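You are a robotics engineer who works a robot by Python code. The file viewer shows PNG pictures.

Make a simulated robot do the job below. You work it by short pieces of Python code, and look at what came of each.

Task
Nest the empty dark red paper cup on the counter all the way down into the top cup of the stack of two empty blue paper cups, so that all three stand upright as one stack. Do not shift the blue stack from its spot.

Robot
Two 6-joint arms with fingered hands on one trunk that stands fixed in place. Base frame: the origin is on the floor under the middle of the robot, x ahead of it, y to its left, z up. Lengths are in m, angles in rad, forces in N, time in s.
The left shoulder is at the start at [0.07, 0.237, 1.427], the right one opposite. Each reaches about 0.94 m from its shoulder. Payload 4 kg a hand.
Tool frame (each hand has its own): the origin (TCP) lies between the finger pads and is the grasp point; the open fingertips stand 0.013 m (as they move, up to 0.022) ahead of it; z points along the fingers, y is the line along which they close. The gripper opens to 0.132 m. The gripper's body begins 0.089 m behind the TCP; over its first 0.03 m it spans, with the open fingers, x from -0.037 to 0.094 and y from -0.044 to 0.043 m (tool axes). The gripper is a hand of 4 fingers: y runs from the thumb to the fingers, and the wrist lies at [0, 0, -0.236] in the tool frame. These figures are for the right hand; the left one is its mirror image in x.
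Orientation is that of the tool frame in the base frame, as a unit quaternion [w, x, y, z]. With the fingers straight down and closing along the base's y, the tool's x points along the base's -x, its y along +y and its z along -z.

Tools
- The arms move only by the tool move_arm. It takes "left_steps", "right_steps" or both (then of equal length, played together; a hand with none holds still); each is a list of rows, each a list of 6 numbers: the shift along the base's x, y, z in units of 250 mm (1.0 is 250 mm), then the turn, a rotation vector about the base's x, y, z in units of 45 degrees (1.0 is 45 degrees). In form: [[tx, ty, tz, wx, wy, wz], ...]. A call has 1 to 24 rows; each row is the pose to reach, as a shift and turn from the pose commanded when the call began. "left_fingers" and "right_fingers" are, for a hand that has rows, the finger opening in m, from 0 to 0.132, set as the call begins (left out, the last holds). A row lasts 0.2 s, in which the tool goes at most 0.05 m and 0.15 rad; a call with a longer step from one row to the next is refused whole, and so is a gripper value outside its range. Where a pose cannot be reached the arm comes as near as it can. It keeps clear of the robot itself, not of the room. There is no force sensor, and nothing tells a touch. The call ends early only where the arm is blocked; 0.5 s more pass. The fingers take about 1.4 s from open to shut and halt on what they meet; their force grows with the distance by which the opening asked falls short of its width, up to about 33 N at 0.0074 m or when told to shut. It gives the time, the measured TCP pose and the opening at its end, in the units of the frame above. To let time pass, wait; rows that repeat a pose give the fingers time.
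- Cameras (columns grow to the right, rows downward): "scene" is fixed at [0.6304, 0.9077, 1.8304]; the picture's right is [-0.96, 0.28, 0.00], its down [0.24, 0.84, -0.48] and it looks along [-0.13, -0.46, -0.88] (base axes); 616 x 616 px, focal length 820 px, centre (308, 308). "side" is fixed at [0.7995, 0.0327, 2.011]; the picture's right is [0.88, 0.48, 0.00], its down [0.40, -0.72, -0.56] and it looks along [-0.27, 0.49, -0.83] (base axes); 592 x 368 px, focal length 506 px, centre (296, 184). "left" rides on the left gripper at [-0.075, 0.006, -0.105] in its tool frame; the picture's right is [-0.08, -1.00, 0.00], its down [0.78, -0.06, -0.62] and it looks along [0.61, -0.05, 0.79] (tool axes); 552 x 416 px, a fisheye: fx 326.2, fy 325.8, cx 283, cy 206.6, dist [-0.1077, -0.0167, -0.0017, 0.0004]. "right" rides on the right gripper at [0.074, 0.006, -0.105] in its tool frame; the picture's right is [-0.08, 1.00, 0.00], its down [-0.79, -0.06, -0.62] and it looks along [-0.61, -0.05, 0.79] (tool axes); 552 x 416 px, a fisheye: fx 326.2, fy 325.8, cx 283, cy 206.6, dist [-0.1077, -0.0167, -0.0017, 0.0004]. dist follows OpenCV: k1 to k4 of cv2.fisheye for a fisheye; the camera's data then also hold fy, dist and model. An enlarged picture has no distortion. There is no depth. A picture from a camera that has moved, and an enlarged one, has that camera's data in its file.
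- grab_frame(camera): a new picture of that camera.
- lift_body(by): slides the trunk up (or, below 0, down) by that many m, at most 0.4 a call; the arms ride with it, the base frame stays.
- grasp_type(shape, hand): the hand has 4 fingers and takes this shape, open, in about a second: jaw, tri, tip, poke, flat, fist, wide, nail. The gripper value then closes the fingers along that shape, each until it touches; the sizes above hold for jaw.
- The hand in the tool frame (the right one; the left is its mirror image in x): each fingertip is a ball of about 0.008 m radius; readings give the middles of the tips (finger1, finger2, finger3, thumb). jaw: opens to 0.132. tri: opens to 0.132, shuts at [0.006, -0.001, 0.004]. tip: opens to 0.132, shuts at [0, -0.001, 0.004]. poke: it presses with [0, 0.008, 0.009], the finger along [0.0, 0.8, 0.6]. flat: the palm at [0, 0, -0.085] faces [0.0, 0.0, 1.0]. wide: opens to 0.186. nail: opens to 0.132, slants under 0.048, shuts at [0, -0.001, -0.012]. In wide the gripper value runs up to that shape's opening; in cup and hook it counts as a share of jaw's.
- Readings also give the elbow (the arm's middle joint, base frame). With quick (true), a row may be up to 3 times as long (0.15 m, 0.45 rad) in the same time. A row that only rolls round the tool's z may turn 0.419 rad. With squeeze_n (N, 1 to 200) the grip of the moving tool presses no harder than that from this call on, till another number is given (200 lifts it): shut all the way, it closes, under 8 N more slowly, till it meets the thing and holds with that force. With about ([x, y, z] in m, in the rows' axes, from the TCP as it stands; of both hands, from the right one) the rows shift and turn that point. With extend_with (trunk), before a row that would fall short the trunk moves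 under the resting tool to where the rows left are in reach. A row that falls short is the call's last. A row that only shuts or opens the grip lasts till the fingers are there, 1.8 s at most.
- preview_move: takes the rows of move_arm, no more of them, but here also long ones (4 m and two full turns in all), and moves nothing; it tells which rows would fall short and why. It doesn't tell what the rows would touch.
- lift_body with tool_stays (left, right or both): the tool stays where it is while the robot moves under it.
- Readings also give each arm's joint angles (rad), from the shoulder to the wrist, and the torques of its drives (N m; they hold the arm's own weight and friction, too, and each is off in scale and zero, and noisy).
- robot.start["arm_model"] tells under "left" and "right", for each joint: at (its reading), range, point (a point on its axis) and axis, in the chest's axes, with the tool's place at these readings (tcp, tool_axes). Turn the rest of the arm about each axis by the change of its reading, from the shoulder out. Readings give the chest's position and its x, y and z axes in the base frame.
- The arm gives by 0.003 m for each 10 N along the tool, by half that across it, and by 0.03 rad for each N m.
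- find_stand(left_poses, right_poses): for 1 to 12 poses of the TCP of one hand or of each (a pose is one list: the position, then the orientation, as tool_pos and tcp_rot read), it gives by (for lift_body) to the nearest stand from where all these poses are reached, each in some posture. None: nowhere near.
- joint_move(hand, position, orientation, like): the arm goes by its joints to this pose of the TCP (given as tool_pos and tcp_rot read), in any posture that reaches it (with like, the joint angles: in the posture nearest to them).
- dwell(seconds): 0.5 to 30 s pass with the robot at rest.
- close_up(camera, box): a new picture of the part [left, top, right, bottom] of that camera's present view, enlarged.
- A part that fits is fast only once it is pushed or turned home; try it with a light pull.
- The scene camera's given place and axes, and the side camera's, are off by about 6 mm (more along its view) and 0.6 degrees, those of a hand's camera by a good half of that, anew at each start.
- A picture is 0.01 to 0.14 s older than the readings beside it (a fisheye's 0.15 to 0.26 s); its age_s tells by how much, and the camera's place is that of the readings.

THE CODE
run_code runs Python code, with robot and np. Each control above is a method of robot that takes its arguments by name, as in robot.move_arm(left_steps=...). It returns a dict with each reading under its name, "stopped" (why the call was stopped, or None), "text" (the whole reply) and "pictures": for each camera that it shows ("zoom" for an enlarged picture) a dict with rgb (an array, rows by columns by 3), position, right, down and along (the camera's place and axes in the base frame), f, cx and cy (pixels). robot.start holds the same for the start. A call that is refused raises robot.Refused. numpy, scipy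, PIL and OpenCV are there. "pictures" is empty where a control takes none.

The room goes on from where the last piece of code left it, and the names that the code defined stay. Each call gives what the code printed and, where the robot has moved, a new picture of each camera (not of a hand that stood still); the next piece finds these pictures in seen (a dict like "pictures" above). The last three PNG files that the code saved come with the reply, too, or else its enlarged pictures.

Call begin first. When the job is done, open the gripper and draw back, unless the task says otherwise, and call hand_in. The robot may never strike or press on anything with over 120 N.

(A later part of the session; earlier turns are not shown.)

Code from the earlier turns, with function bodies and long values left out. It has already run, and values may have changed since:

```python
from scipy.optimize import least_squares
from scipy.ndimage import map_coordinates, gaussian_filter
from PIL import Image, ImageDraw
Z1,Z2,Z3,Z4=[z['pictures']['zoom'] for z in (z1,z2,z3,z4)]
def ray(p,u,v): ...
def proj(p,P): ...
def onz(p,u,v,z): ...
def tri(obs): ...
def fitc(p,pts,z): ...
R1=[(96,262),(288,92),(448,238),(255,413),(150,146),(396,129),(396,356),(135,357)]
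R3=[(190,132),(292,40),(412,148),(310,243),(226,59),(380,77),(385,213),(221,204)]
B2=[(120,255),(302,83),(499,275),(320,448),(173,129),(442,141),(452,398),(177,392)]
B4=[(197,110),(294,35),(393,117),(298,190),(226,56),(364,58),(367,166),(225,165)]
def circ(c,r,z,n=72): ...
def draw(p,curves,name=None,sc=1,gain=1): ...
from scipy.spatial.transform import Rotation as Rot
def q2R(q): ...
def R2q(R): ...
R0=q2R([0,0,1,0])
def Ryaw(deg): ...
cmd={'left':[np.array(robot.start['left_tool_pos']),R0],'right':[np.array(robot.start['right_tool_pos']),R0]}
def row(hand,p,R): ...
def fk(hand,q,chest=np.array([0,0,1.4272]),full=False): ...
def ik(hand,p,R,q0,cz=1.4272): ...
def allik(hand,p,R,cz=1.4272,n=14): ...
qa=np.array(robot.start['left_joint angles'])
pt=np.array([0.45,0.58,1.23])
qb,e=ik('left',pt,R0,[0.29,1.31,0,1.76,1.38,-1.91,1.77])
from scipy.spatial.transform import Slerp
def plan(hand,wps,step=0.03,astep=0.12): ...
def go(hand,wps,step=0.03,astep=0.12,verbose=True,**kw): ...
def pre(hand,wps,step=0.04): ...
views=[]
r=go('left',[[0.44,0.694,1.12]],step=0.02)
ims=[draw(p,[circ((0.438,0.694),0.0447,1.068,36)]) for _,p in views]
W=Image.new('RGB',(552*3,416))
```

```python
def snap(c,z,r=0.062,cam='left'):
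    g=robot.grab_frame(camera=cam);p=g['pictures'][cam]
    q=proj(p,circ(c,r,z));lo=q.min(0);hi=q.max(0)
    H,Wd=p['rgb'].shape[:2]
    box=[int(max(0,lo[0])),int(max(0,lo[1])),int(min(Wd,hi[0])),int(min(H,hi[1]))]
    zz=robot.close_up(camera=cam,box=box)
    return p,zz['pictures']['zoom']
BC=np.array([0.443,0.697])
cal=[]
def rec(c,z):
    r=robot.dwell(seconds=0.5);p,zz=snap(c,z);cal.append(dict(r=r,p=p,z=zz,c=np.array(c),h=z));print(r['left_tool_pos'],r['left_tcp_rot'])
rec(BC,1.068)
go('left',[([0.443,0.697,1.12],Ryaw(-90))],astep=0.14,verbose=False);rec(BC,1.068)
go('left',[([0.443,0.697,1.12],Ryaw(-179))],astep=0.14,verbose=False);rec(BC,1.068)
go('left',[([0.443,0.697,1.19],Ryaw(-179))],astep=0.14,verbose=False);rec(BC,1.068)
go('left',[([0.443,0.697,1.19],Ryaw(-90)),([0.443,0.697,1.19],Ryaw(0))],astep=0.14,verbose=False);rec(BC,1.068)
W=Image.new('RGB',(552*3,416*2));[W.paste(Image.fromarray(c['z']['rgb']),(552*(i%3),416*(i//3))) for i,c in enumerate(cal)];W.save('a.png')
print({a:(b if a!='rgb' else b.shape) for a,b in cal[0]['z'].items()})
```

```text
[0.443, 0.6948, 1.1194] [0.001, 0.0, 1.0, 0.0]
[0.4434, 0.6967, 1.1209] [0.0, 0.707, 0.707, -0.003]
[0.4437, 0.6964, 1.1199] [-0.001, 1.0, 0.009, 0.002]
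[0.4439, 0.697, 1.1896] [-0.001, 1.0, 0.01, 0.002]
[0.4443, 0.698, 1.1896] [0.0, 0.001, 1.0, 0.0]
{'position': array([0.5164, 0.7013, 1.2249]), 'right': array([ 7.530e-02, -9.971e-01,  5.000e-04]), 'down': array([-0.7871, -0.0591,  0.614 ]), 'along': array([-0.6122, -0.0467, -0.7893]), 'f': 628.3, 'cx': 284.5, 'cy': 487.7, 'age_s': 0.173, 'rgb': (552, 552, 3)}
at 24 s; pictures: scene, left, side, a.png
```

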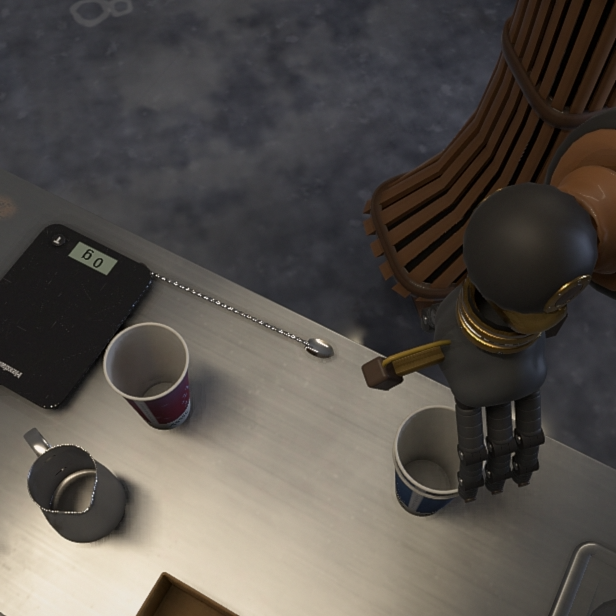

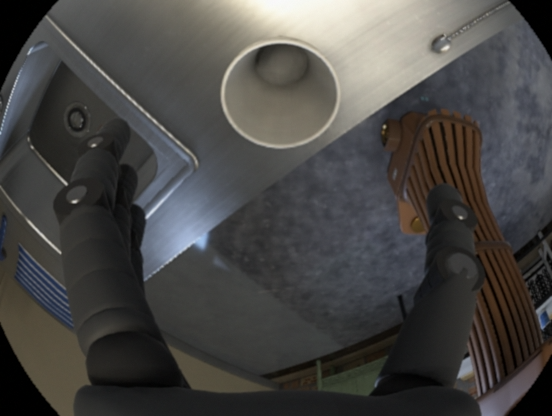

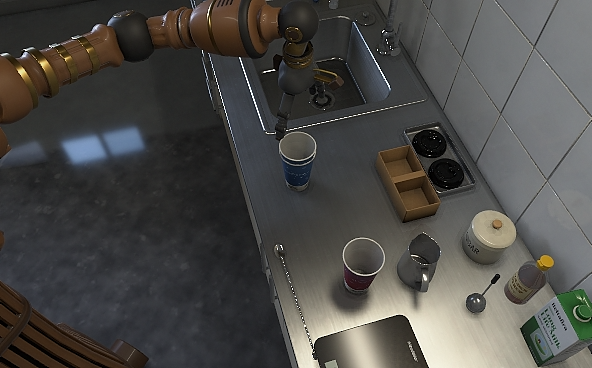

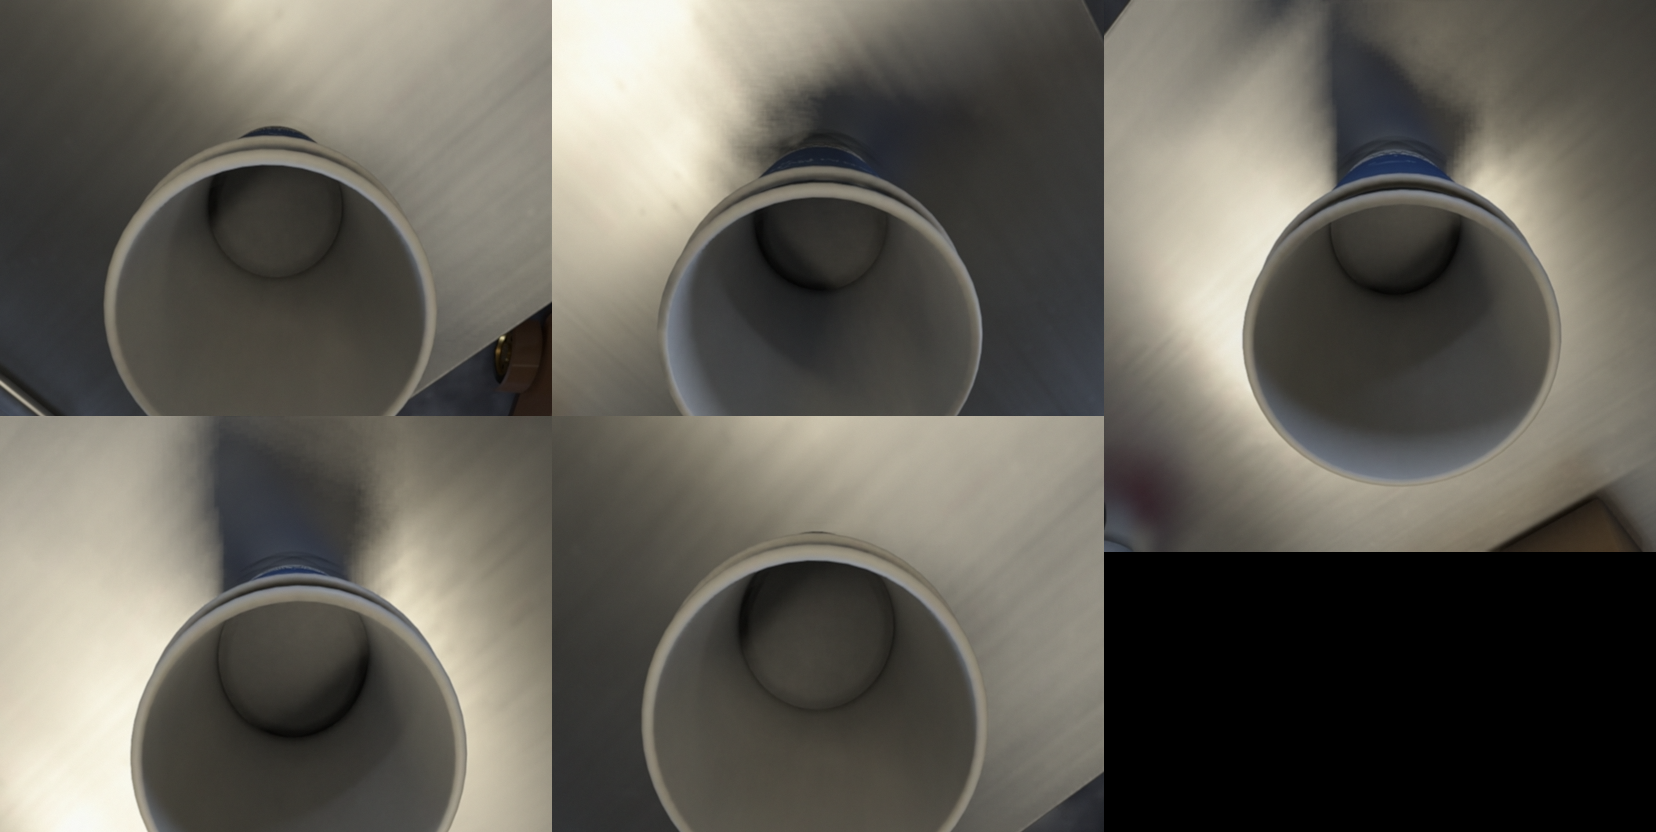

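```python
def ridge(p,c,r,z,search=0.004,n=72,w=0.0015,nrm=None):
    g=gaussian_filter(p['rgb'].astype(float).mean(2),1.0);out=[]
    for a in np.linspace(0,2*np.pi,n,endpoint=False):
        e=np.array([np.cos(a),np.sin(a),0]);P=np.array([c[0],c[1],z])+r*e
        q0=proj(p,P)[0];tg=proj(p,P+1e-4*np.array([-e[1],e[0],0]))[0]-q0;tg/=np.linalg.norm(tg)
        nn=np.array([tg[1],-tg[0]]);ppm=p['f']/((P-p['position'])@p['along'])
        s=np.arange(-search*ppm,search*ppm,0.25);hw=w*ppm
        def val(o):
            Q=q0+np.outer(s+o,nn);return map_coordinates(g,[Q[:,1]-.5,Q[:,0]-.5],order=1,cval=np.nan)
        a1=val(-0.6*hw)-val(-1.4*hw);a2=val(0.6*hw)-val(1.4*hw)
        sc=a1+a2+np.minimum(a1,a2)
        if np.isnan(sc).any(): continue
        k=np.argmax(sc)
        if min(a1[k],a2[k])>3 and 0<k<len(s)-1: out.append(q0+s[k]*nn)
    return np.array(out)
def fitrim(p,c,z,r=0.0432,search=0.008):
    x=np.array([c[0],c[1],r])
    for s in (search,0.003,0.0015):
        pts=ridge(p,x[:2],x[2],z,s)
        Q=np.array([onz(p,u,v,z)[:2] for u,v in pts])
        o=least_squares(lambda a:np.hypot(*(Q-a[:2]).T)-a[2],x,loss='cauchy',f_scale=0.0004);x=o.x
    keep=np.abs(o.fun)<0.0006
    return x,pts[keep]
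W=Image.new('RGB',(552*3,552*2))
for i,c in enumerate(cal):
    x,pts=fitrim(c['z'],c['c'],c['h']);c['pts']=pts;print(np.round(x,4),len(pts))
    im=Image.fromarray(c['z']['rgb']);d=ImageDraw.Draw(im)
    for a in pts:d.ellipse([a[0]-1,a[1]-1,a[0]+1,a[1]+1],fill=(255,0,0))
    W.paste(im,(552*(i%3),552*(i//3)))
W.save('a.png')
def corr(p,d):
    B=np.stack([p['right'],p['down'],p['along']],1);B2=B@Rot.from_rotvec(d[3:]).as_matrix()
    q=dict(p);q['position']=p['position']+B@d[:3];q['right'],q['down'],q['along']=B2.T;return q
def res(x):
    out=[]
    for c in cal:
        p=corr(c['z'],x[4:]);Q=np.array([onz(p,u,v,x[2])[:2] for u,v in c['pts']])
        out+=list((np.hypot(*(Q-x[:2]).T)-x[3])/0.0003/np.sqrt(len(Q)/6))
    return np.r_[out,x[4:7]/0.003,x[7:]/0.006]
o=least_squares(res,np.r_[0.443,0.697,1.068,0.043,np.zeros(6)]);print(np.round(o.x,4),np.round(np.sqrt(np.diag(np.linalg.inv(o.jac.T@o.jac))),4),o.cost)
DL=o.x[4:]
for c in cal: print(np.round(fitrim(corr(c['z'],DL),o.x[:2],o.x[2],search=0.003)[0],4))
```

```text
[0.4458 0.6996 0.0422] 72
[0.445  0.7011 0.0422] 60
[0.4477 0.7029 0.0452] 22
[0.4457 0.7027 0.0441] 18
[0.4442 0.7008 0.0428] 72
[ 4.4570e-01  7.0120e-01  1.0705e+00  4.3100e-02 -6.0000e-04  1.6000e-03
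 -1.0000e-03  3.4000e-03  3.0000e-04 -7.3000e-03] [0.0001 0.0001 0.0032 0.0003 0.0006 0.002  0.0024 0.0028 0.004  0.0049] 321.3330063450342
[0.4461 0.7005 0.0419]
[0.4459 0.7007 0.0419]
[0.4487 0.7017 0.0437]
[0.4451 0.7015 0.0438]
[0.4446 0.702  0.0426]
at 24 s; pictures: a.png
```

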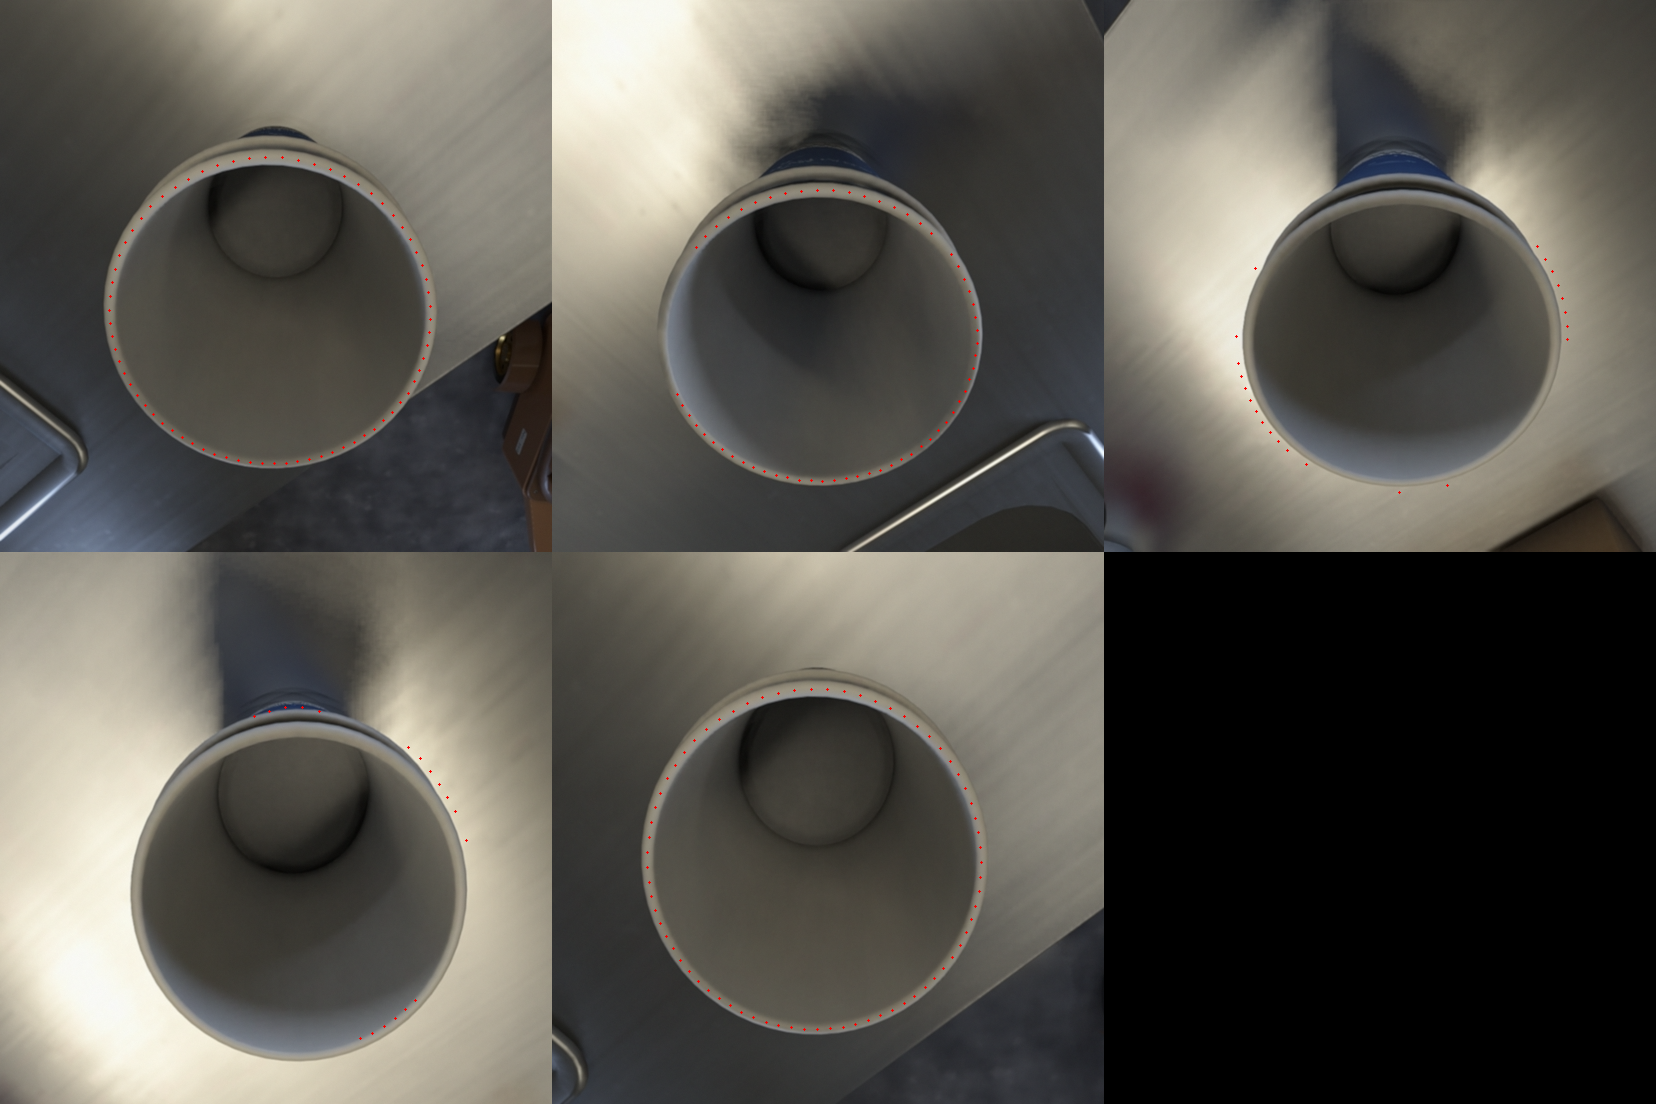

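```python
cal[2]['pts']=np.array([(144,338),(296,197),(452,335),(298,483)],float)
cal[3]['pts']=np.array([(137,338),(298,177),(461,338),(298,504)],float)
o=least_squares(res,np.r_[0.443,0.697,1.068,0.043,np.zeros(6)]);print(np.round(o.x,4).tolist(),np.round(np.sqrt(np.diag(np.linalg.inv(o.jac.T@o.jac))),4),o.cost)
DL=o.x[4:];BLUE=o.x[:3].copy();RR=o.x[3]
for c in cal: print(fitc(corr(c['z'],DL),c['pts'],o.x[2]), fitc(c['z'],c['pts'],1.068))
```

```text
[0.4466, 0.7015, 1.0593, 0.0445, -0.0028, -0.0017, -0.003, 0.0094, 0.0056, 0.0054] [0.0001 0.0001 0.0032 0.0003 0.0006 0.002  0.0024 0.0025 0.0039 0.0049] 23.99331745087651
(array([0.44643238, 0.70136446, 0.04462358]), np.float64(0.0006244944331483815)) (array([0.44580034, 0.69959126, 0.04223678]), np.float64(0.0004748134660494674))
(array([0.44653943, 0.70085422, 0.04457068]), np.float64(0.00020134272026415406)) (array([0.44500911, 0.70106942, 0.04222627]), np.float64(0.0003165098824735521))
(array([0.44706261, 0.70139276, 0.04453769]), np.float64(3.265822244580968e-05)) (array([0.44722843, 0.70272437, 0.04213839]), np.float64(0.00014498711970696576))
(array([0.44663492, 0.70187382, 0.04453046]), np.float64(6.418515575498662e-05)) (array([0.44885198, 0.70293306, 0.04286484]), np.float64(0.00014316381144287987))
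(array([0.44656144, 0.70201315, 0.04447503]), np.float64(0.00027771726373612693)) (array([0.44416607, 0.70078428, 0.04280996]), np.float64(0.0002708518061931009))
at 24 s; pictures: none, as the robot has not moved
```

```python
wp=[[0.49,0.735,1.19],[0.55,0.70,1.17],[0.61,0.64,1.16],[0.66,0.57,1.16],[0.70,0.52,1.15],[0.70,0.52,1.04]]
pre('left',wp)
q=np.array([0.286,1.368,0,1.339,1.311,-1.801,1.335])
for p,R in plan('left',wp,0.04):
    q,e=ik('left',p,R,q);print(np.round(p,3),np.round(q,2),round(e,4))
r=cal[-1]['r'];p=cal[-1]['p']
T=np.array(r['left_tool_pos'])+q2R(r['left_tcp_rot']).apply(r['left_fingertips'])
print(proj(p,T),proj(corr(p,DL),T))
```

```text
left hand would fall short: row 15 (row 15: the arm is stretched; short by 0.013 m and 0.0 rad; the last pose is in reach with the trunk moved by -0.05 m; with extend_with the robot looks for a place from which the rows are in reach)
left fingertips at the last pose, as now bent (base frame): [[0.723, 0.594, 1.035], [0.7, 0.594, 1.035], [0.677, 0.594, 1.035], [0.7, 0.444, 1.036]]
[0.466 0.716 1.19 ] [ 0.59  1.14  0.    1.14  0.94 -1.94  1.16] 0.0
[0.49  0.735 1.19 ] [ 0.81  1.02  0.    0.94  0.69 -1.95  1.  ] 0.0
[0.52  0.718 1.18 ] [ 0.88  0.93  0.    0.89  0.58 -1.94  1.  ] 0.0
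[0.55 0.7  1.17] [ 0.96  0.85  0.    0.81  0.47 -1.91  0.99] 0.0
[0.57  0.68  1.167] [ 0.99  0.8   0.    0.8   0.43 -1.91  1.01] 0.0
[0.59  0.66  1.163] [ 1.02  0.75  0.    0.78  0.38 -1.9   1.03] 0.0
[0.61 0.64 1.16] [ 1.06  0.69  0.    0.74  0.34 -1.88  1.05] 0.0
[0.627 0.617 1.16 ] [ 1.07  0.65  0.    0.74  0.31 -1.89  1.08] 0.0
[0.643 0.593 1.16 ] [ 1.09  0.6   0.    0.73  0.27 -1.88  1.11] 0.0
[0.66 0.57 1.16] [ 1.12  0.55  0.    0.7   0.24 -1.87  1.14] 0.0
[0.68  0.545 1.155] [ 1.17  0.49  0.    0.63  0.19 -1.83  1.16] 0.0
[0.7  0.52 1.15] [ 1.23  0.44  0.    0.52  0.15 -1.78  1.19] 0.0
[0.7   0.52  1.113] [ 1.2   0.43  0.    0.46  0.15 -1.69  1.18] 0.0
[0.7   0.52  1.077] [ 1.21  0.42  0.    0.33  0.14 -1.58  1.17] 0.0
[0.7  0.52 1.04] [ 1.24  0.41  0.    0.18  0.13 -1.44  1.16] 0.0038
[[114.63721874 131.78974208]
 [122.76499401 177.97974399]
 [132.21135928 216.90415384]
 [444.68810014 198.2269165 ]] [[120.53320857 139.94840919]
 [128.62561844 185.63649521]
 [137.7702863  223.86740194]
 [444.87968313 203.86995987]]
at 24 s; pictures: scene, side
```

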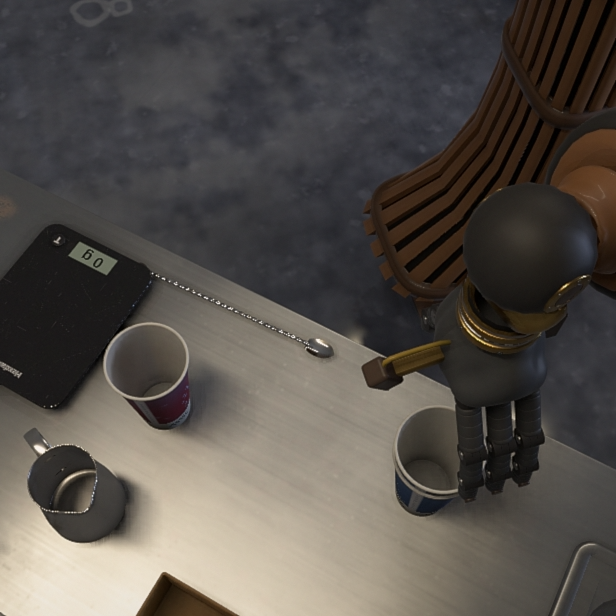

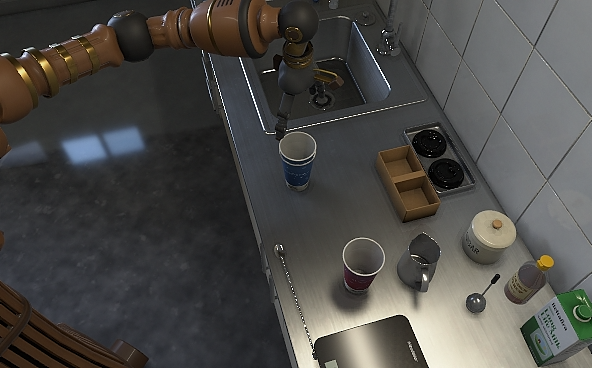

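```python
ft1=robot.close_up(camera='left',box=[75,95,160,180])['pictures']['zoom']
ft2=robot.close_up(camera='left',box=[405,165,490,250])['pictures']['zoom']
rft=cal[-1]['r']
go('left',[[0.49,0.735,1.19],[0.55,0.70,1.17]],verbose=False);rec((0.4466,0.7015),1.064)
go('left',[[0.61,0.64,1.16]],verbose=False);rec((0.4466,0.7015),1.064);rec((0.70,0.52),1.05)
go('left',[[0.66,0.57,1.16],[0.70,0.52,1.16]],verbose=False);rec((0.70,0.52),1.05)
W=Image.new('RGB',(552*3,552*2))
for i,c in enumerate(cal[5:]): W.paste(Image.fromarray(c['z']['rgb']),(552*(i%3),552*(i//3)))
T=np.array(rft['left_tool_pos'])+q2R(rft['left_tcp_rot']).apply(rft['left_fingertips'])
def ball(p,C,r=0.008):
    d=C-p['position'];d/=np.linalg.norm(d);u=np.cross(d,[0,0,1.]);u/=np.linalg.norm(u);v=np.cross(d,u)
    a=np.linspace(0,2*np.pi,25);return C+r*(np.outer(np.cos(a),u)+np.outer(np.sin(a),v))
W.paste(draw(ft1,[ball(ft1,T[0])],gain=1.6),(552,552));W.paste(draw(ft2,[ball(ft2,T[3])],gain=1.6),(1104,552));W.save('a.png')
```

```text
[0.5512, 0.6985, 1.1692] [0.0, 0.001, 1.0, 0.0]
[0.6097, 0.6395, 1.1593] [0.0, 0.001, 1.0, 0.0]
[0.6096, 0.6396, 1.1592] [0.0, 0.001, 1.0, 0.0]
[0.7003, 0.5189, 1.158] [-0.002, 0.001, 1.0, 0.001]
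at 31 s; pictures: scene, left, side, a.png
```

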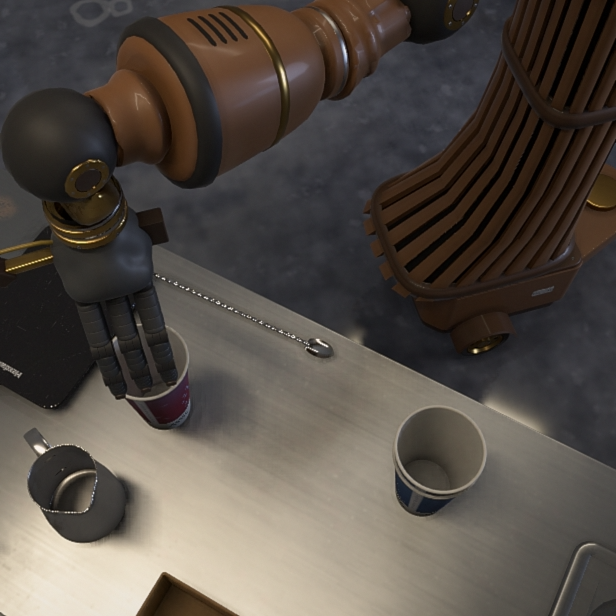

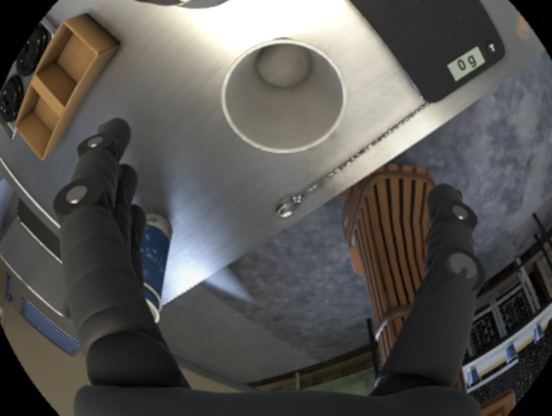

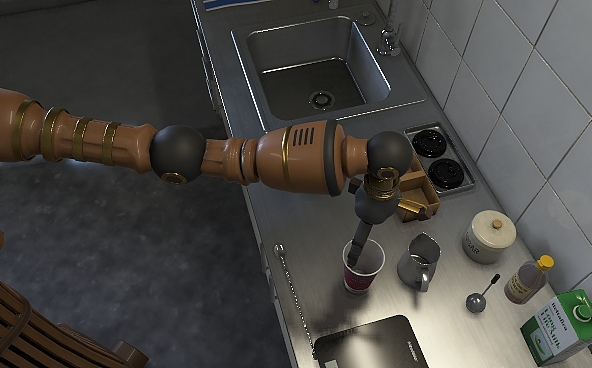

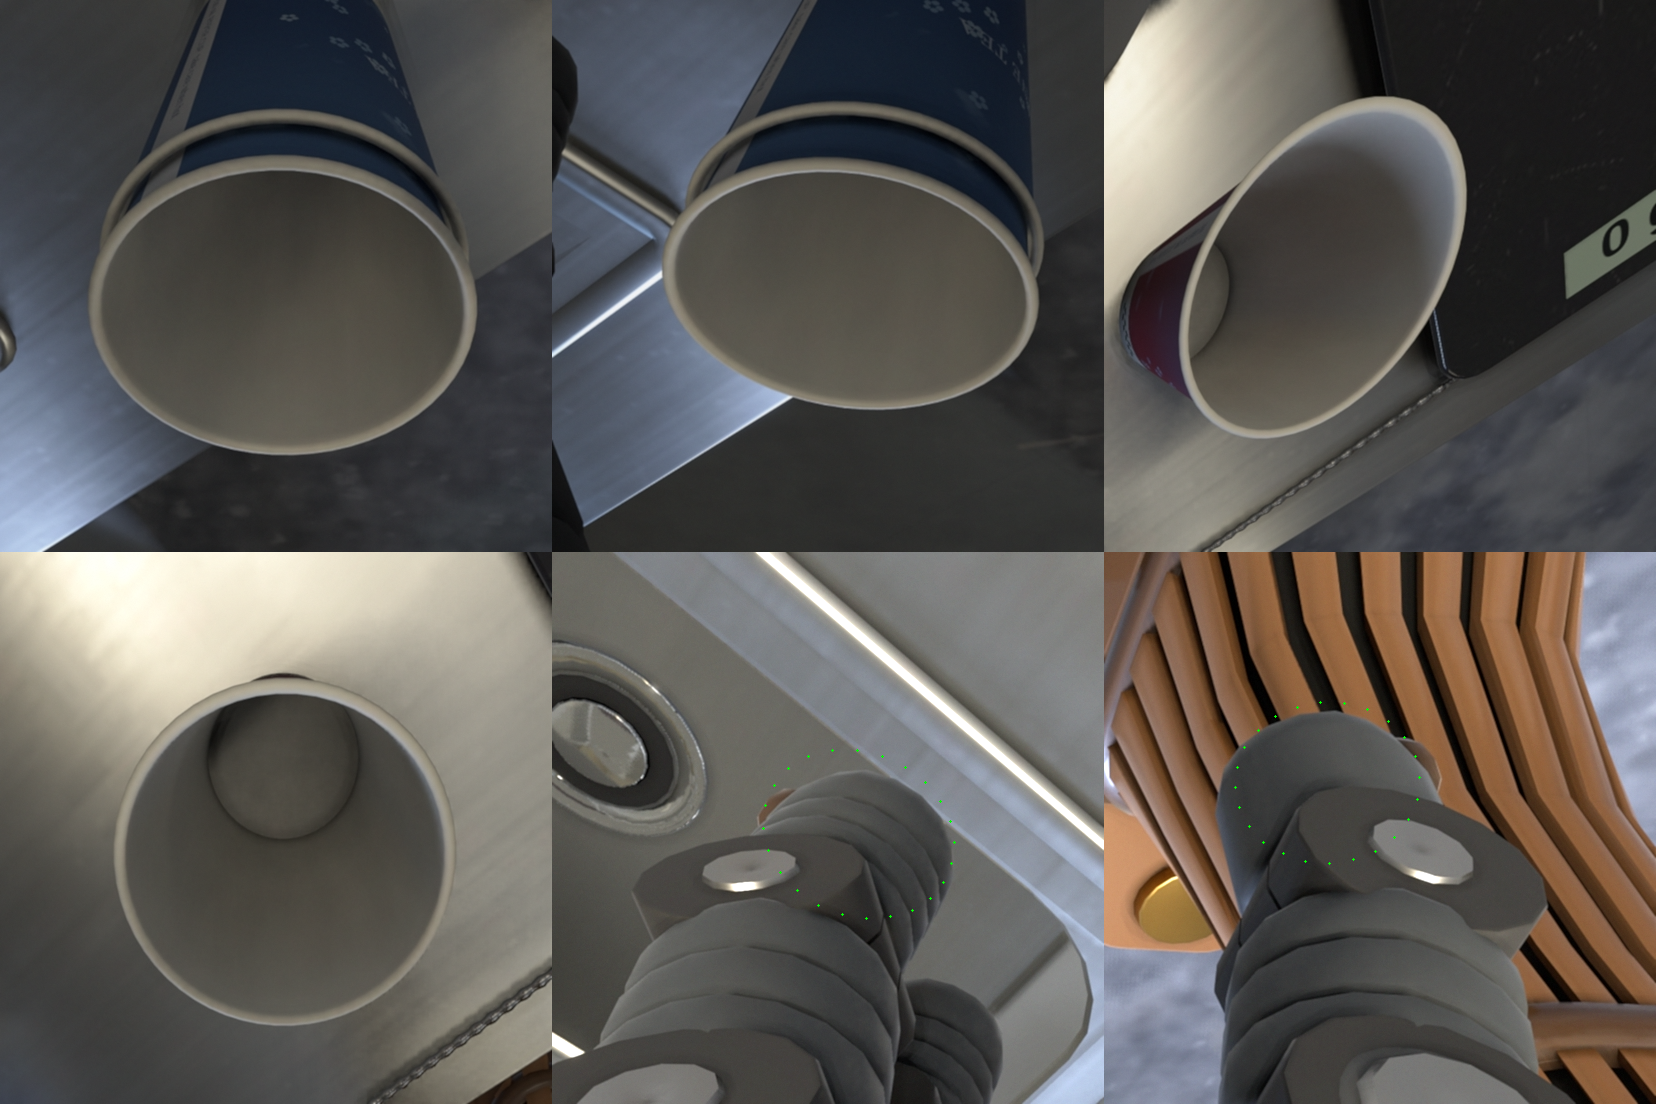

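```python
man={5:[(96,302),(282,163),(470,305),(283,450)],6:[(117,268),(282,165),(481,300),(326,405)],7:[(81,335),(280,104),(357,195),(156,433)],8:[(121,302),(286,134),(449,302),(286,468)]}
for i,m in man.items():
    c=cal[i];x,_=fitc(c['z'],m,c['h'])
    pts=ridge(c['z'],x[:2],x[2],c['h'],0.0012)
    c['pts']=pts;print(i,x,len(pts),fitc(c['z'],pts,c['h']))
isred=[0,0,0,0,0,0,0,1,1]
fix=[]
for p,m,h,red,k in ((Z1,R1,1.052,1,0),(Z2,B2,1.068,0,0),(Z3,R3,1.052,1,1),(Z4,B4,1.068,0,1)):
    x,_=fitc(p,m,h);pts=ridge(p,x[:2],x[2]-0.0014,h,0.0012);fix.append((p,pts,red,k));print(len(pts),fitc(p,pts,h))
def rr(p,pts,C,r,s):
    Q=np.array([onz(p,u,v,C[2])[:2] for u,v in pts]);return list((np.hypot(*(Q-C[:2]).T)-r)/s/np.sqrt(len(Q)/4))
tipobs=[(ft1,T[0],(856-552,856-552)),(ft2,T[3],(1316-1104,793-552))]
def res2(x):
    out=[];n=len(cal)
    for i,(c,red) in enumerate(zip(cal,isred)):
        p=corr(c['z'],x[7:13]);p['position']=p['position']+x[25+3*i:28+3*i]
        out+=rr(p,c['pts'],x[3*red:3*red+3],x[6],0.0002)
    for p,pts,red,k in fix: out+=rr(corr(p,x[13+6*k:19+6*k]),pts,x[3*red:3*red+3],x[6],0.0002)
    for p,C,uv in tipobs: out+=list((proj(corr(p,x[7:13]),C)[0]-uv)/12)
    return np.r_[out,x[7:10]/0.002,x[10:13]/0.004,x[13:16]/0.005,x[16:19]/0.008,x[19:22]/0.005,x[22:25]/0.008,x[25:]/0.0008]
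o=least_squares(res2,np.r_[0.4466,0.7015,1.066,0.70,0.52,1.05,0.043,np.zeros(18+3*len(cal))])
sd=np.sqrt(np.diag(np.linalg.inv(o.jac.T@o.jac)))
print(np.round(o.x[:7],4),np.round(sd[:7],4),o.cost);print(np.round(o.x[7:25].reshape(3,6),4));print(np.round(o.x[25:].reshape(-1,3),4))
BLUE=o.x[:3].copy();RED=o.x[3:6].copy();RR=o.x[6];DL,DS,DD=o.x[7:25].reshape(3,6)
for c,red in zip(cal,isred): print(np.round(fitc(corr(c['z'],DL),c['pts'],(RED if red else BLUE)[2])[0],4))
```

```text
5 [0.44207309 0.70001871 0.04375508] 71 (array([0.44200242, 0.7001091 , 0.04382312]), np.float64(0.00040916816509950493))
6 [0.44327479 0.70024994 0.04360056] 67 (array([0.44309869, 0.70038216, 0.04351736]), np.float64(0.0011286620932274075))
7 [0.7016567  0.52144649 0.04214225] 63 (array([0.70137241, 0.52146258, 0.04236952]), np.float64(0.0004057271399499282))
8 [0.70371434 0.51849494 0.04217254] 72 (array([0.70324781, 0.51859223, 0.042235  ]), np.float64(0.0005719135363756803))
72 (array([0.69280507, 0.51473643, 0.04314405]), np.float64(0.0002831905567188264))
72 (array([0.43538831, 0.69391967, 0.04307419]), np.float64(0.00044944219435629623))
72 (array([0.69686373, 0.51372777, 0.04273335]), np.float64(0.0001984285247385309))
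72 (array([0.44048439, 0.69415976, 0.04294675]), np.float64(0.0007044801152166699))
[0.4465 0.7013 1.0639 0.7041 0.52   1.0454 0.0432] [0.0003 0.0003 0.0012 0.0006 0.0007 0.0013 0.0001] 26.496610077029768
[[-0.0009 -0.0011 -0.0008  0.0063 -0.0002  0.0003]
 [-0.0083  0.0023 -0.0018 -0.0098 -0.0001  0.0037]
 [ 0.0028  0.0001 -0.0046 -0.0002  0.0048  0.0008]]
[[ 0.0001  0.0006  0.0003]
 [ 0.0005  0.0006  0.0004]
 [-0.0005 -0.0005  0.0006]
 [-0.0005 -0.0005 -0.001 ]
 [ 0.0005 -0.0006 -0.0008]
 [ 0.0001 -0.     -0.0009]
 [-0.0001 -0.0001  0.0007]
 [-0.0002  0.     -0.0002]
 [-0.0001  0.0004  0.0008]]
[0.4465 0.7007 0.0431]
[0.446  0.7005 0.0431]
[0.4467 0.7018 0.043 ]
[0.4473 0.7019 0.0435]
[0.4457 0.7019 0.0434]
[0.4456 0.7013 0.0435]
[0.4474 0.7012 0.043 ]
[0.7043 0.5199 0.0433]
[0.7045 0.5196 0.043 ]
at 31 s; pictures: none, as the robot has not moved
```

```python
for i,uv in ((5,(290,117)),(6,(290,108))):
    p=corr(cal[i]['z'],DL);cb=fitc(p,cal[i]['pts'],BLUE[2])[0]
    zs=np.arange(1.03,1.06,0.0001);e=[abs(np.hypot(*(onz(p,*uv,z)[:2]-cb[:2]))-cb[2]) for z in zs];print('pitch',BLUE[2]-zs[np.argmin(e)])
r=go('left',[[0.7041,0.520,1.16]],left_fingers=0.083)
r=robot.dwell(seconds=1.0);print(r['left_fingertips'],r['left_gripper_width'])
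a=robot.close_up(camera='side',box=[300,190,430,300])
b=robot.close_up(camera='scene',box=[30,260,220,450])
```

```text
pitch 0.0189154605106181
pitch 0.019215460510618065
{'left_tool_pos': [0.7045, 0.5198, 1.159], 'left_tcp_rot': [-0.002, 0.001, 1.0, 0.001], 'left_gripper_width': 0.1032, 'left_joint angles': [1.269, 0.429, 0.0, 0.473, 0.126, -1.768, 1.178], 'left_joint torques': [22.79, 2.73, -0.3, 8.3, 0.21, 0.06, 0.13], 'left_elbow': [0.391, 0.387, 1.3609], "left joints allow a turn about the tool's z of": [4.189, -1.745]} [0.0016, -0.001, 1.4263]
[[-0.023, 0.0499, 0.0048], [-0.0001, 0.0491, 0.0049], [0.0223, 0.0497, 0.0044], [0.0002, -0.0509, 0.004]] 0.0813
at 33 s; pictures: scene, left, side, 061_zoom.png, 062_zoom.png
```

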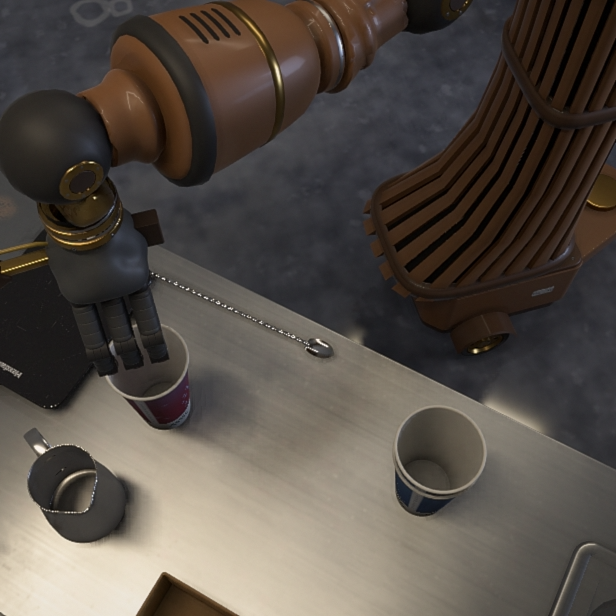

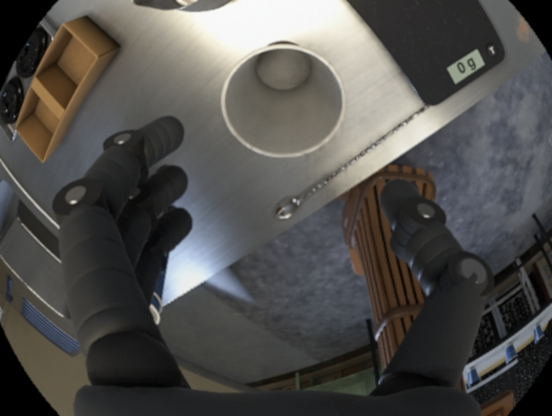

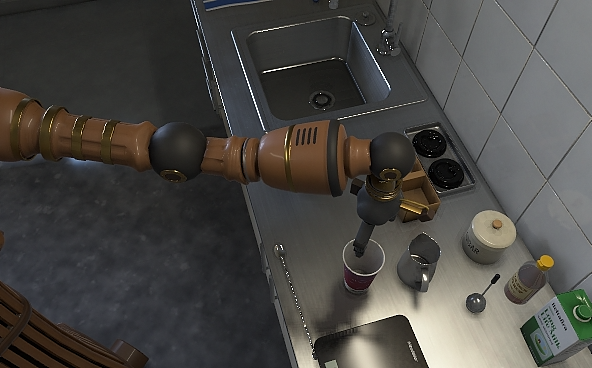

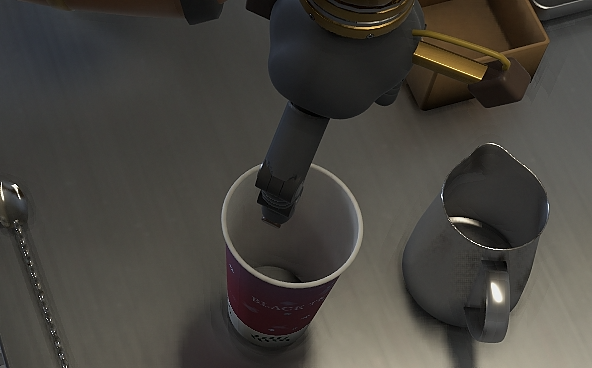

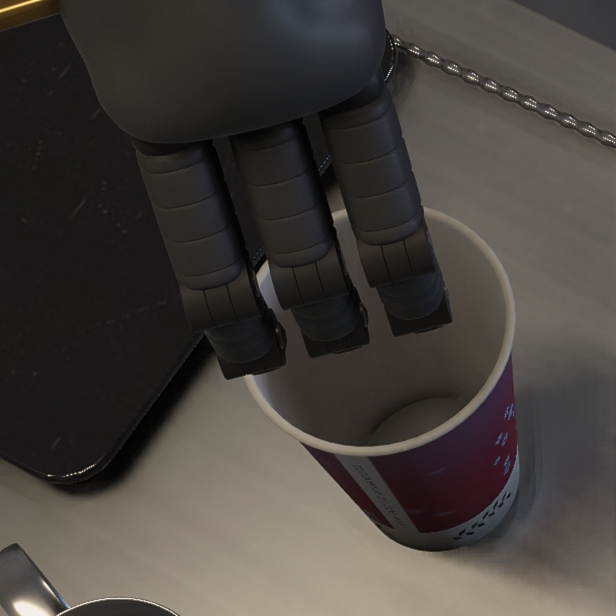

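```python
r=go('left',[[0.7041,0.520,1.17]],left_fingers=0.112)
r=robot.lift_body(by=-0.095);print(r['text'])
cmd['left'][0]=cmd['left'][0]+[0,0,-0.095];cmd['right'][0]=cmd['right'][0]+[0,0,-0.095]
pre('left',[[0.7041,0.520,1.041]],step=0.01)
def measure(c,z,r=None):
    rd=robot.dwell(seconds=0.5);p,zz=snap(c,z,0.056);zz=corr(zz,DL)
    x,pts=fitrim(zz,c,z,RR,search=0.003)
    im=Image.fromarray(zz['rgb']);d=ImageDraw.Draw(im)
    for a in pts:d.ellipse([a[0]-1,a[1]-1,a[0]+1,a[1]+1],fill=(255,0,0))
    im.save('a.png')
    print('tool',rd['left_tool_pos'],rd['left_tcp_rot'],'rim',np.round(x,4),len(pts));return rd,zz,pts
m=measure(RED[:2],RED[2])
```

```text
{'left_tool_pos': [0.7052, 0.5195, 1.1684], 'left_tcp_rot': [-0.002, 0.001, 1.0, 0.001], 'left_gripper_width': 0.1041, 'left_joint angles': [1.292, 0.431, 0.0, 0.463, 0.117, -1.777, 1.175], 'left_joint torques': [22.43, 1.89, 0.35, 8.04, 0.03, -0.06, 0.17], 'left_elbow': [0.3892, 0.3836, 1.3681], "left joints allow a turn about the tool's z of": [4.189, -1.745]} [0.0013, -0.0011, 1.4263]
clock: 35.6
left_tool_pos: [0.7038, 0.5195, 1.0765]
left_tcp_rot: [-0.002, 0.001, 1.0, 0.001]
left_gripper_width: 0.1116
left_shape: jaw
left_fingertips: [[-0.0227, 0.0639, 0.0054], [-0.0005, 0.0644, 0.0047], [0.0226, 0.0639, 0.0052], [0.0002, -0.0663, 0.0044]]
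left_joint angles: [1.285, 0.431, 0.0, 0.471, 0.12, -1.78, 1.176]
left_joint torques: [22.12, 2.39, -0.33, 8.66, 0.14, 0.02, 0.22]
left_elbow: [0.3918, 0.386, 1.2729]
right_tool_pos: [0.6982, -0.2374, 1.0174]
right_tcp_rot: [0.0, 0.0, 1.0, 0.0]
right_gripper_width: 0.132
right_shape: jaw
right_fingertips: [[0.0229, 0.074, 0.0047], [0.0001, 0.0735, 0.0053], [-0.0229, 0.0737, 0.0056], [-0.0004, -0.075, 0.0042]]
right_joint angles: [0.922, 0.0, 0.0, 1.075, 0.0, -1.995, -1.571]
right_joint torques: [26.92, -2.09, -1.97, 4.58, 0.18, -0.27, 0.06]
right_elbow: [0.3731, -0.2371, 1.141]
trunk travel left (down, up): [-0.815, 0.125]
chest position: [-0.0012, 0.0004, 1.3329]
chest axes: [[1.0, 0.0, 0.0002], [0.0, 1.0, 0.0001], [-0.0002, -0.0001, 1.0]]
every row is in reach
left fingertips at the last pose, as now bent (base frame): [[0.727, 0.584, 1.036], [0.704, 0.584, 1.036], [0.681, 0.584, 1.036], [0.704, 0.454, 1.037]]
tool [0.7045, 0.5196, 1.0755] [-0.002, 0.001, 1.0, 0.001] rim [0.7064 0.5204 0.043 ] 2
at 36 s; pictures: scene, right, left, side, a.png
```

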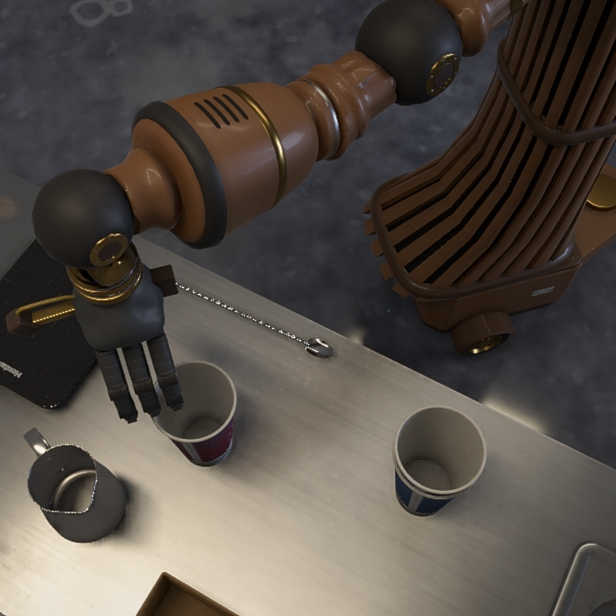

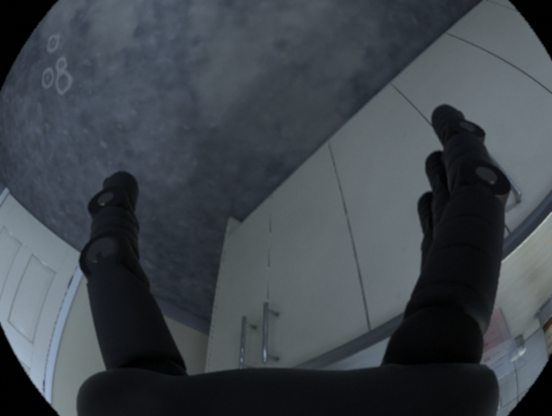

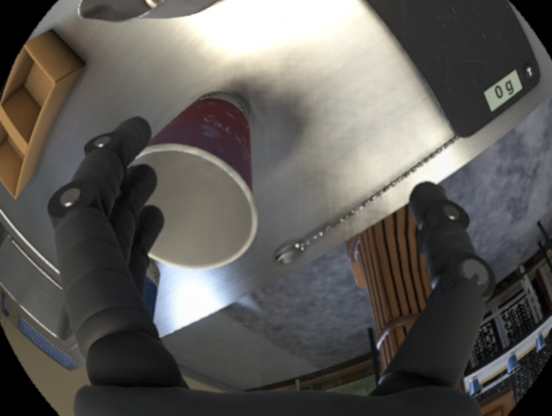

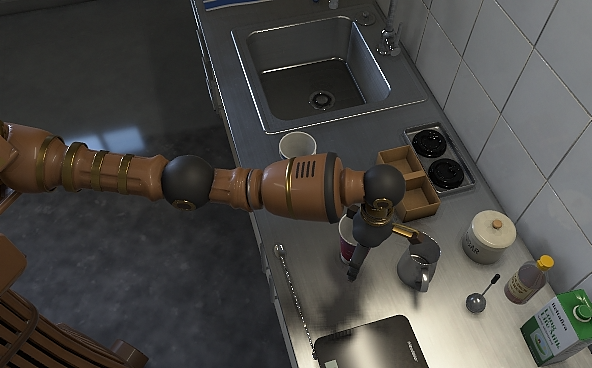

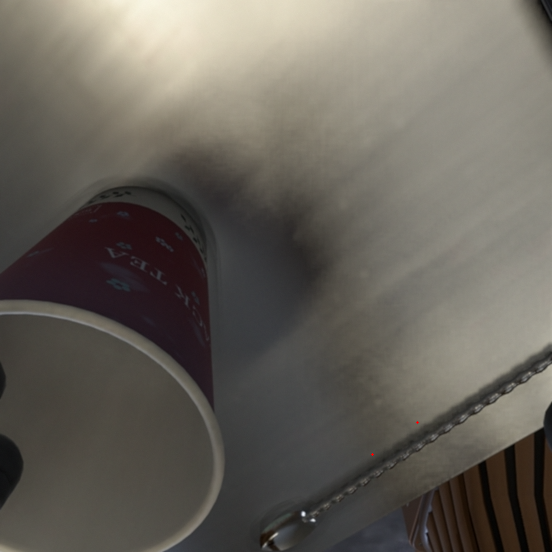

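```python
r=go('left',[[0.7041,0.520,1.125]],step=0.02)
robot.dwell(seconds=1.5)
Sc=corr(robot.grab_frame(camera='scene')['pictures']['scene'],DS)
c0=onz(Sc,195,402,RED[2]);print(c0)
zr=corr(robot.close_up(camera='scene',box=[125,335,275,485])['pictures']['zoom'],DS)
zb=corr(robot.close_up(camera='scene',box=[365,385,515,535])['pictures']['zoom'],DS)
xr,pts=fitrim(zr,c0[:2],RED[2],RR,search=0.005);print('red',xr,len(pts))
xb,pts=fitrim(zb,BLUE[:2],BLUE[2],RR,search=0.003);print('blue',xb,len(pts),'before',fitrim(corr(Z2,DS),BLUE[:2],BLUE[2],RR,search=0.003)[0])
m=measure(xr[:2],RED[2])
draw(zr,[circ(xr[:2],xr[2],RED[2],36)],'b.png')
```

```text
{'left_tool_pos': [0.7053, 0.5177, 1.1231], 'left_tcp_rot': [-0.002, 0.001, 1.0, 0.001], 'left_gripper_width': 0.1116, 'left_joint angles': [1.367, 0.429, 0.0, 0.464, 0.087, -1.848, 1.169], 'left_joint torques': [23.05, 1.63, -0.6, 7.96, 0.11, 0.24, 0.24], 'left_elbow': [0.3947, 0.3862, 1.2979], "left joints allow a turn about the tool's z of": [4.189, -1.745]} [0.0006, -0.0001, 1.3331]
[0.66518747 0.57979453 1.04536595]
red [0.66657984 0.5776593  0.042934  ] 59
blue [0.44645959 0.70128967 0.04310875] 72 before [0.44647013 0.70131631 0.04310426]
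tool [0.7058, 0.5178, 1.1233] [-0.002, 0.001, 1.0, 0.001] rim [0.668  0.5775 0.0433] 59
at 39 s; pictures: scene, left, side, a.png, b.png
```

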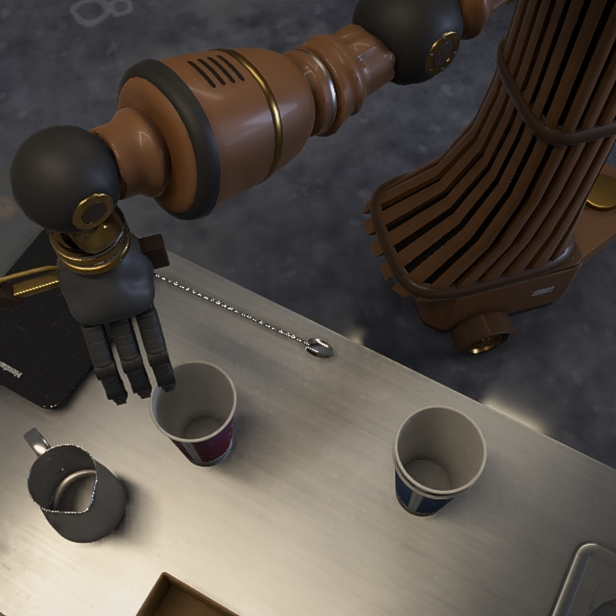

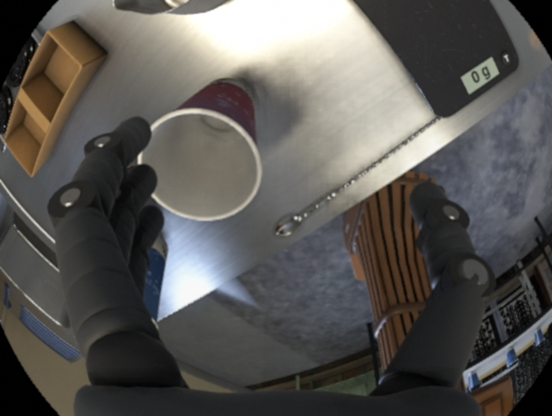

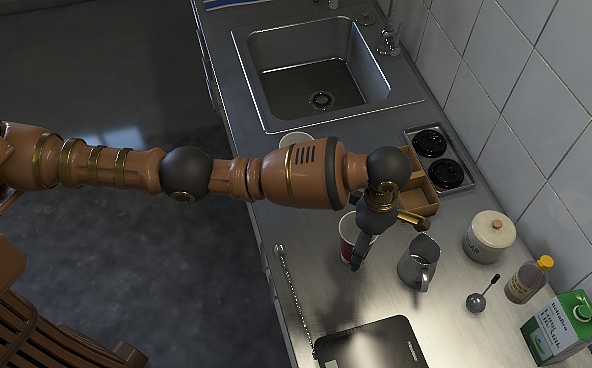

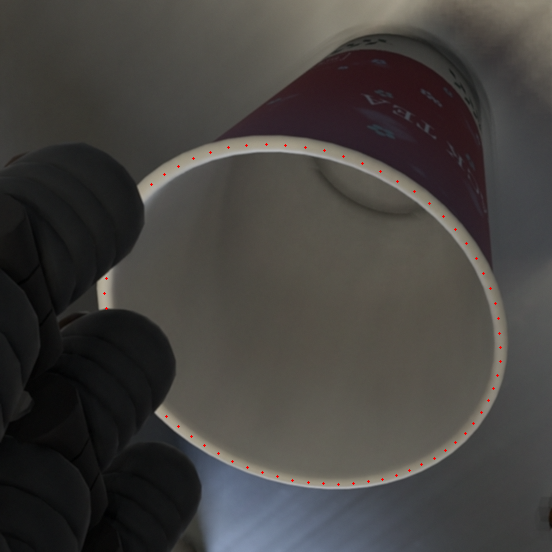

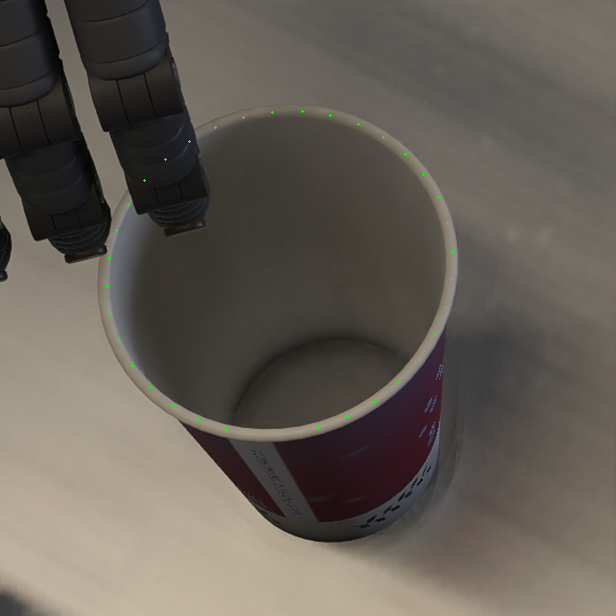

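```python
RED[:2]=[0.667,0.5777]
r=go('left',[[0.667,0.578,1.125]],step=0.02)
r=go('left',[[0.667,0.578,1.075]],step=0.012)
m=measure(RED[:2],RED[2])
```

```text
{'left_tool_pos': [0.6681, 0.5775, 1.1234], 'left_tcp_rot': [-0.002, 0.002, 1.0, 0.001], 'left_gripper_width': 0.1116, 'left_joint angles': [1.293, 0.541, 0.0, 0.576, 0.15, -1.904, 1.091], 'left_joint torques': [22.05, 3.25, 0.39, 7.6, 0.12, 0.01, 0.16], 'left_elbow': [0.3731, 0.4232, 1.2819], "left joints allow a turn about the tool's z of": [4.014, -1.92]} [0.0007, -0.0003, 1.3331]
{'left_tool_pos': [0.6692, 0.5787, 1.0751], 'left_tcp_rot': [-0.002, 0.001, 1.0, 0.001], 'left_gripper_width': 0.1116, 'left_joint angles': [1.208, 0.541, 0.0, 0.579, 0.188, -1.833, 1.105], 'left_joint torques': [20.95, 4.53, 0.52, 7.65, 0.25, 0.0, 0.24], 'left_elbow': [0.3686, 0.4182, 1.2556], "left joints allow a turn about the tool's z of": [4.014, -1.745]} [0.0007, -0.0002, 1.3331]
tool [0.6692, 0.5789, 1.0752] [-0.002, 0.001, 1.0, 0.001] rim [0.6677 0.5786 0.0431] 65
at 42 s; pictures: scene, left, side, a.png
```

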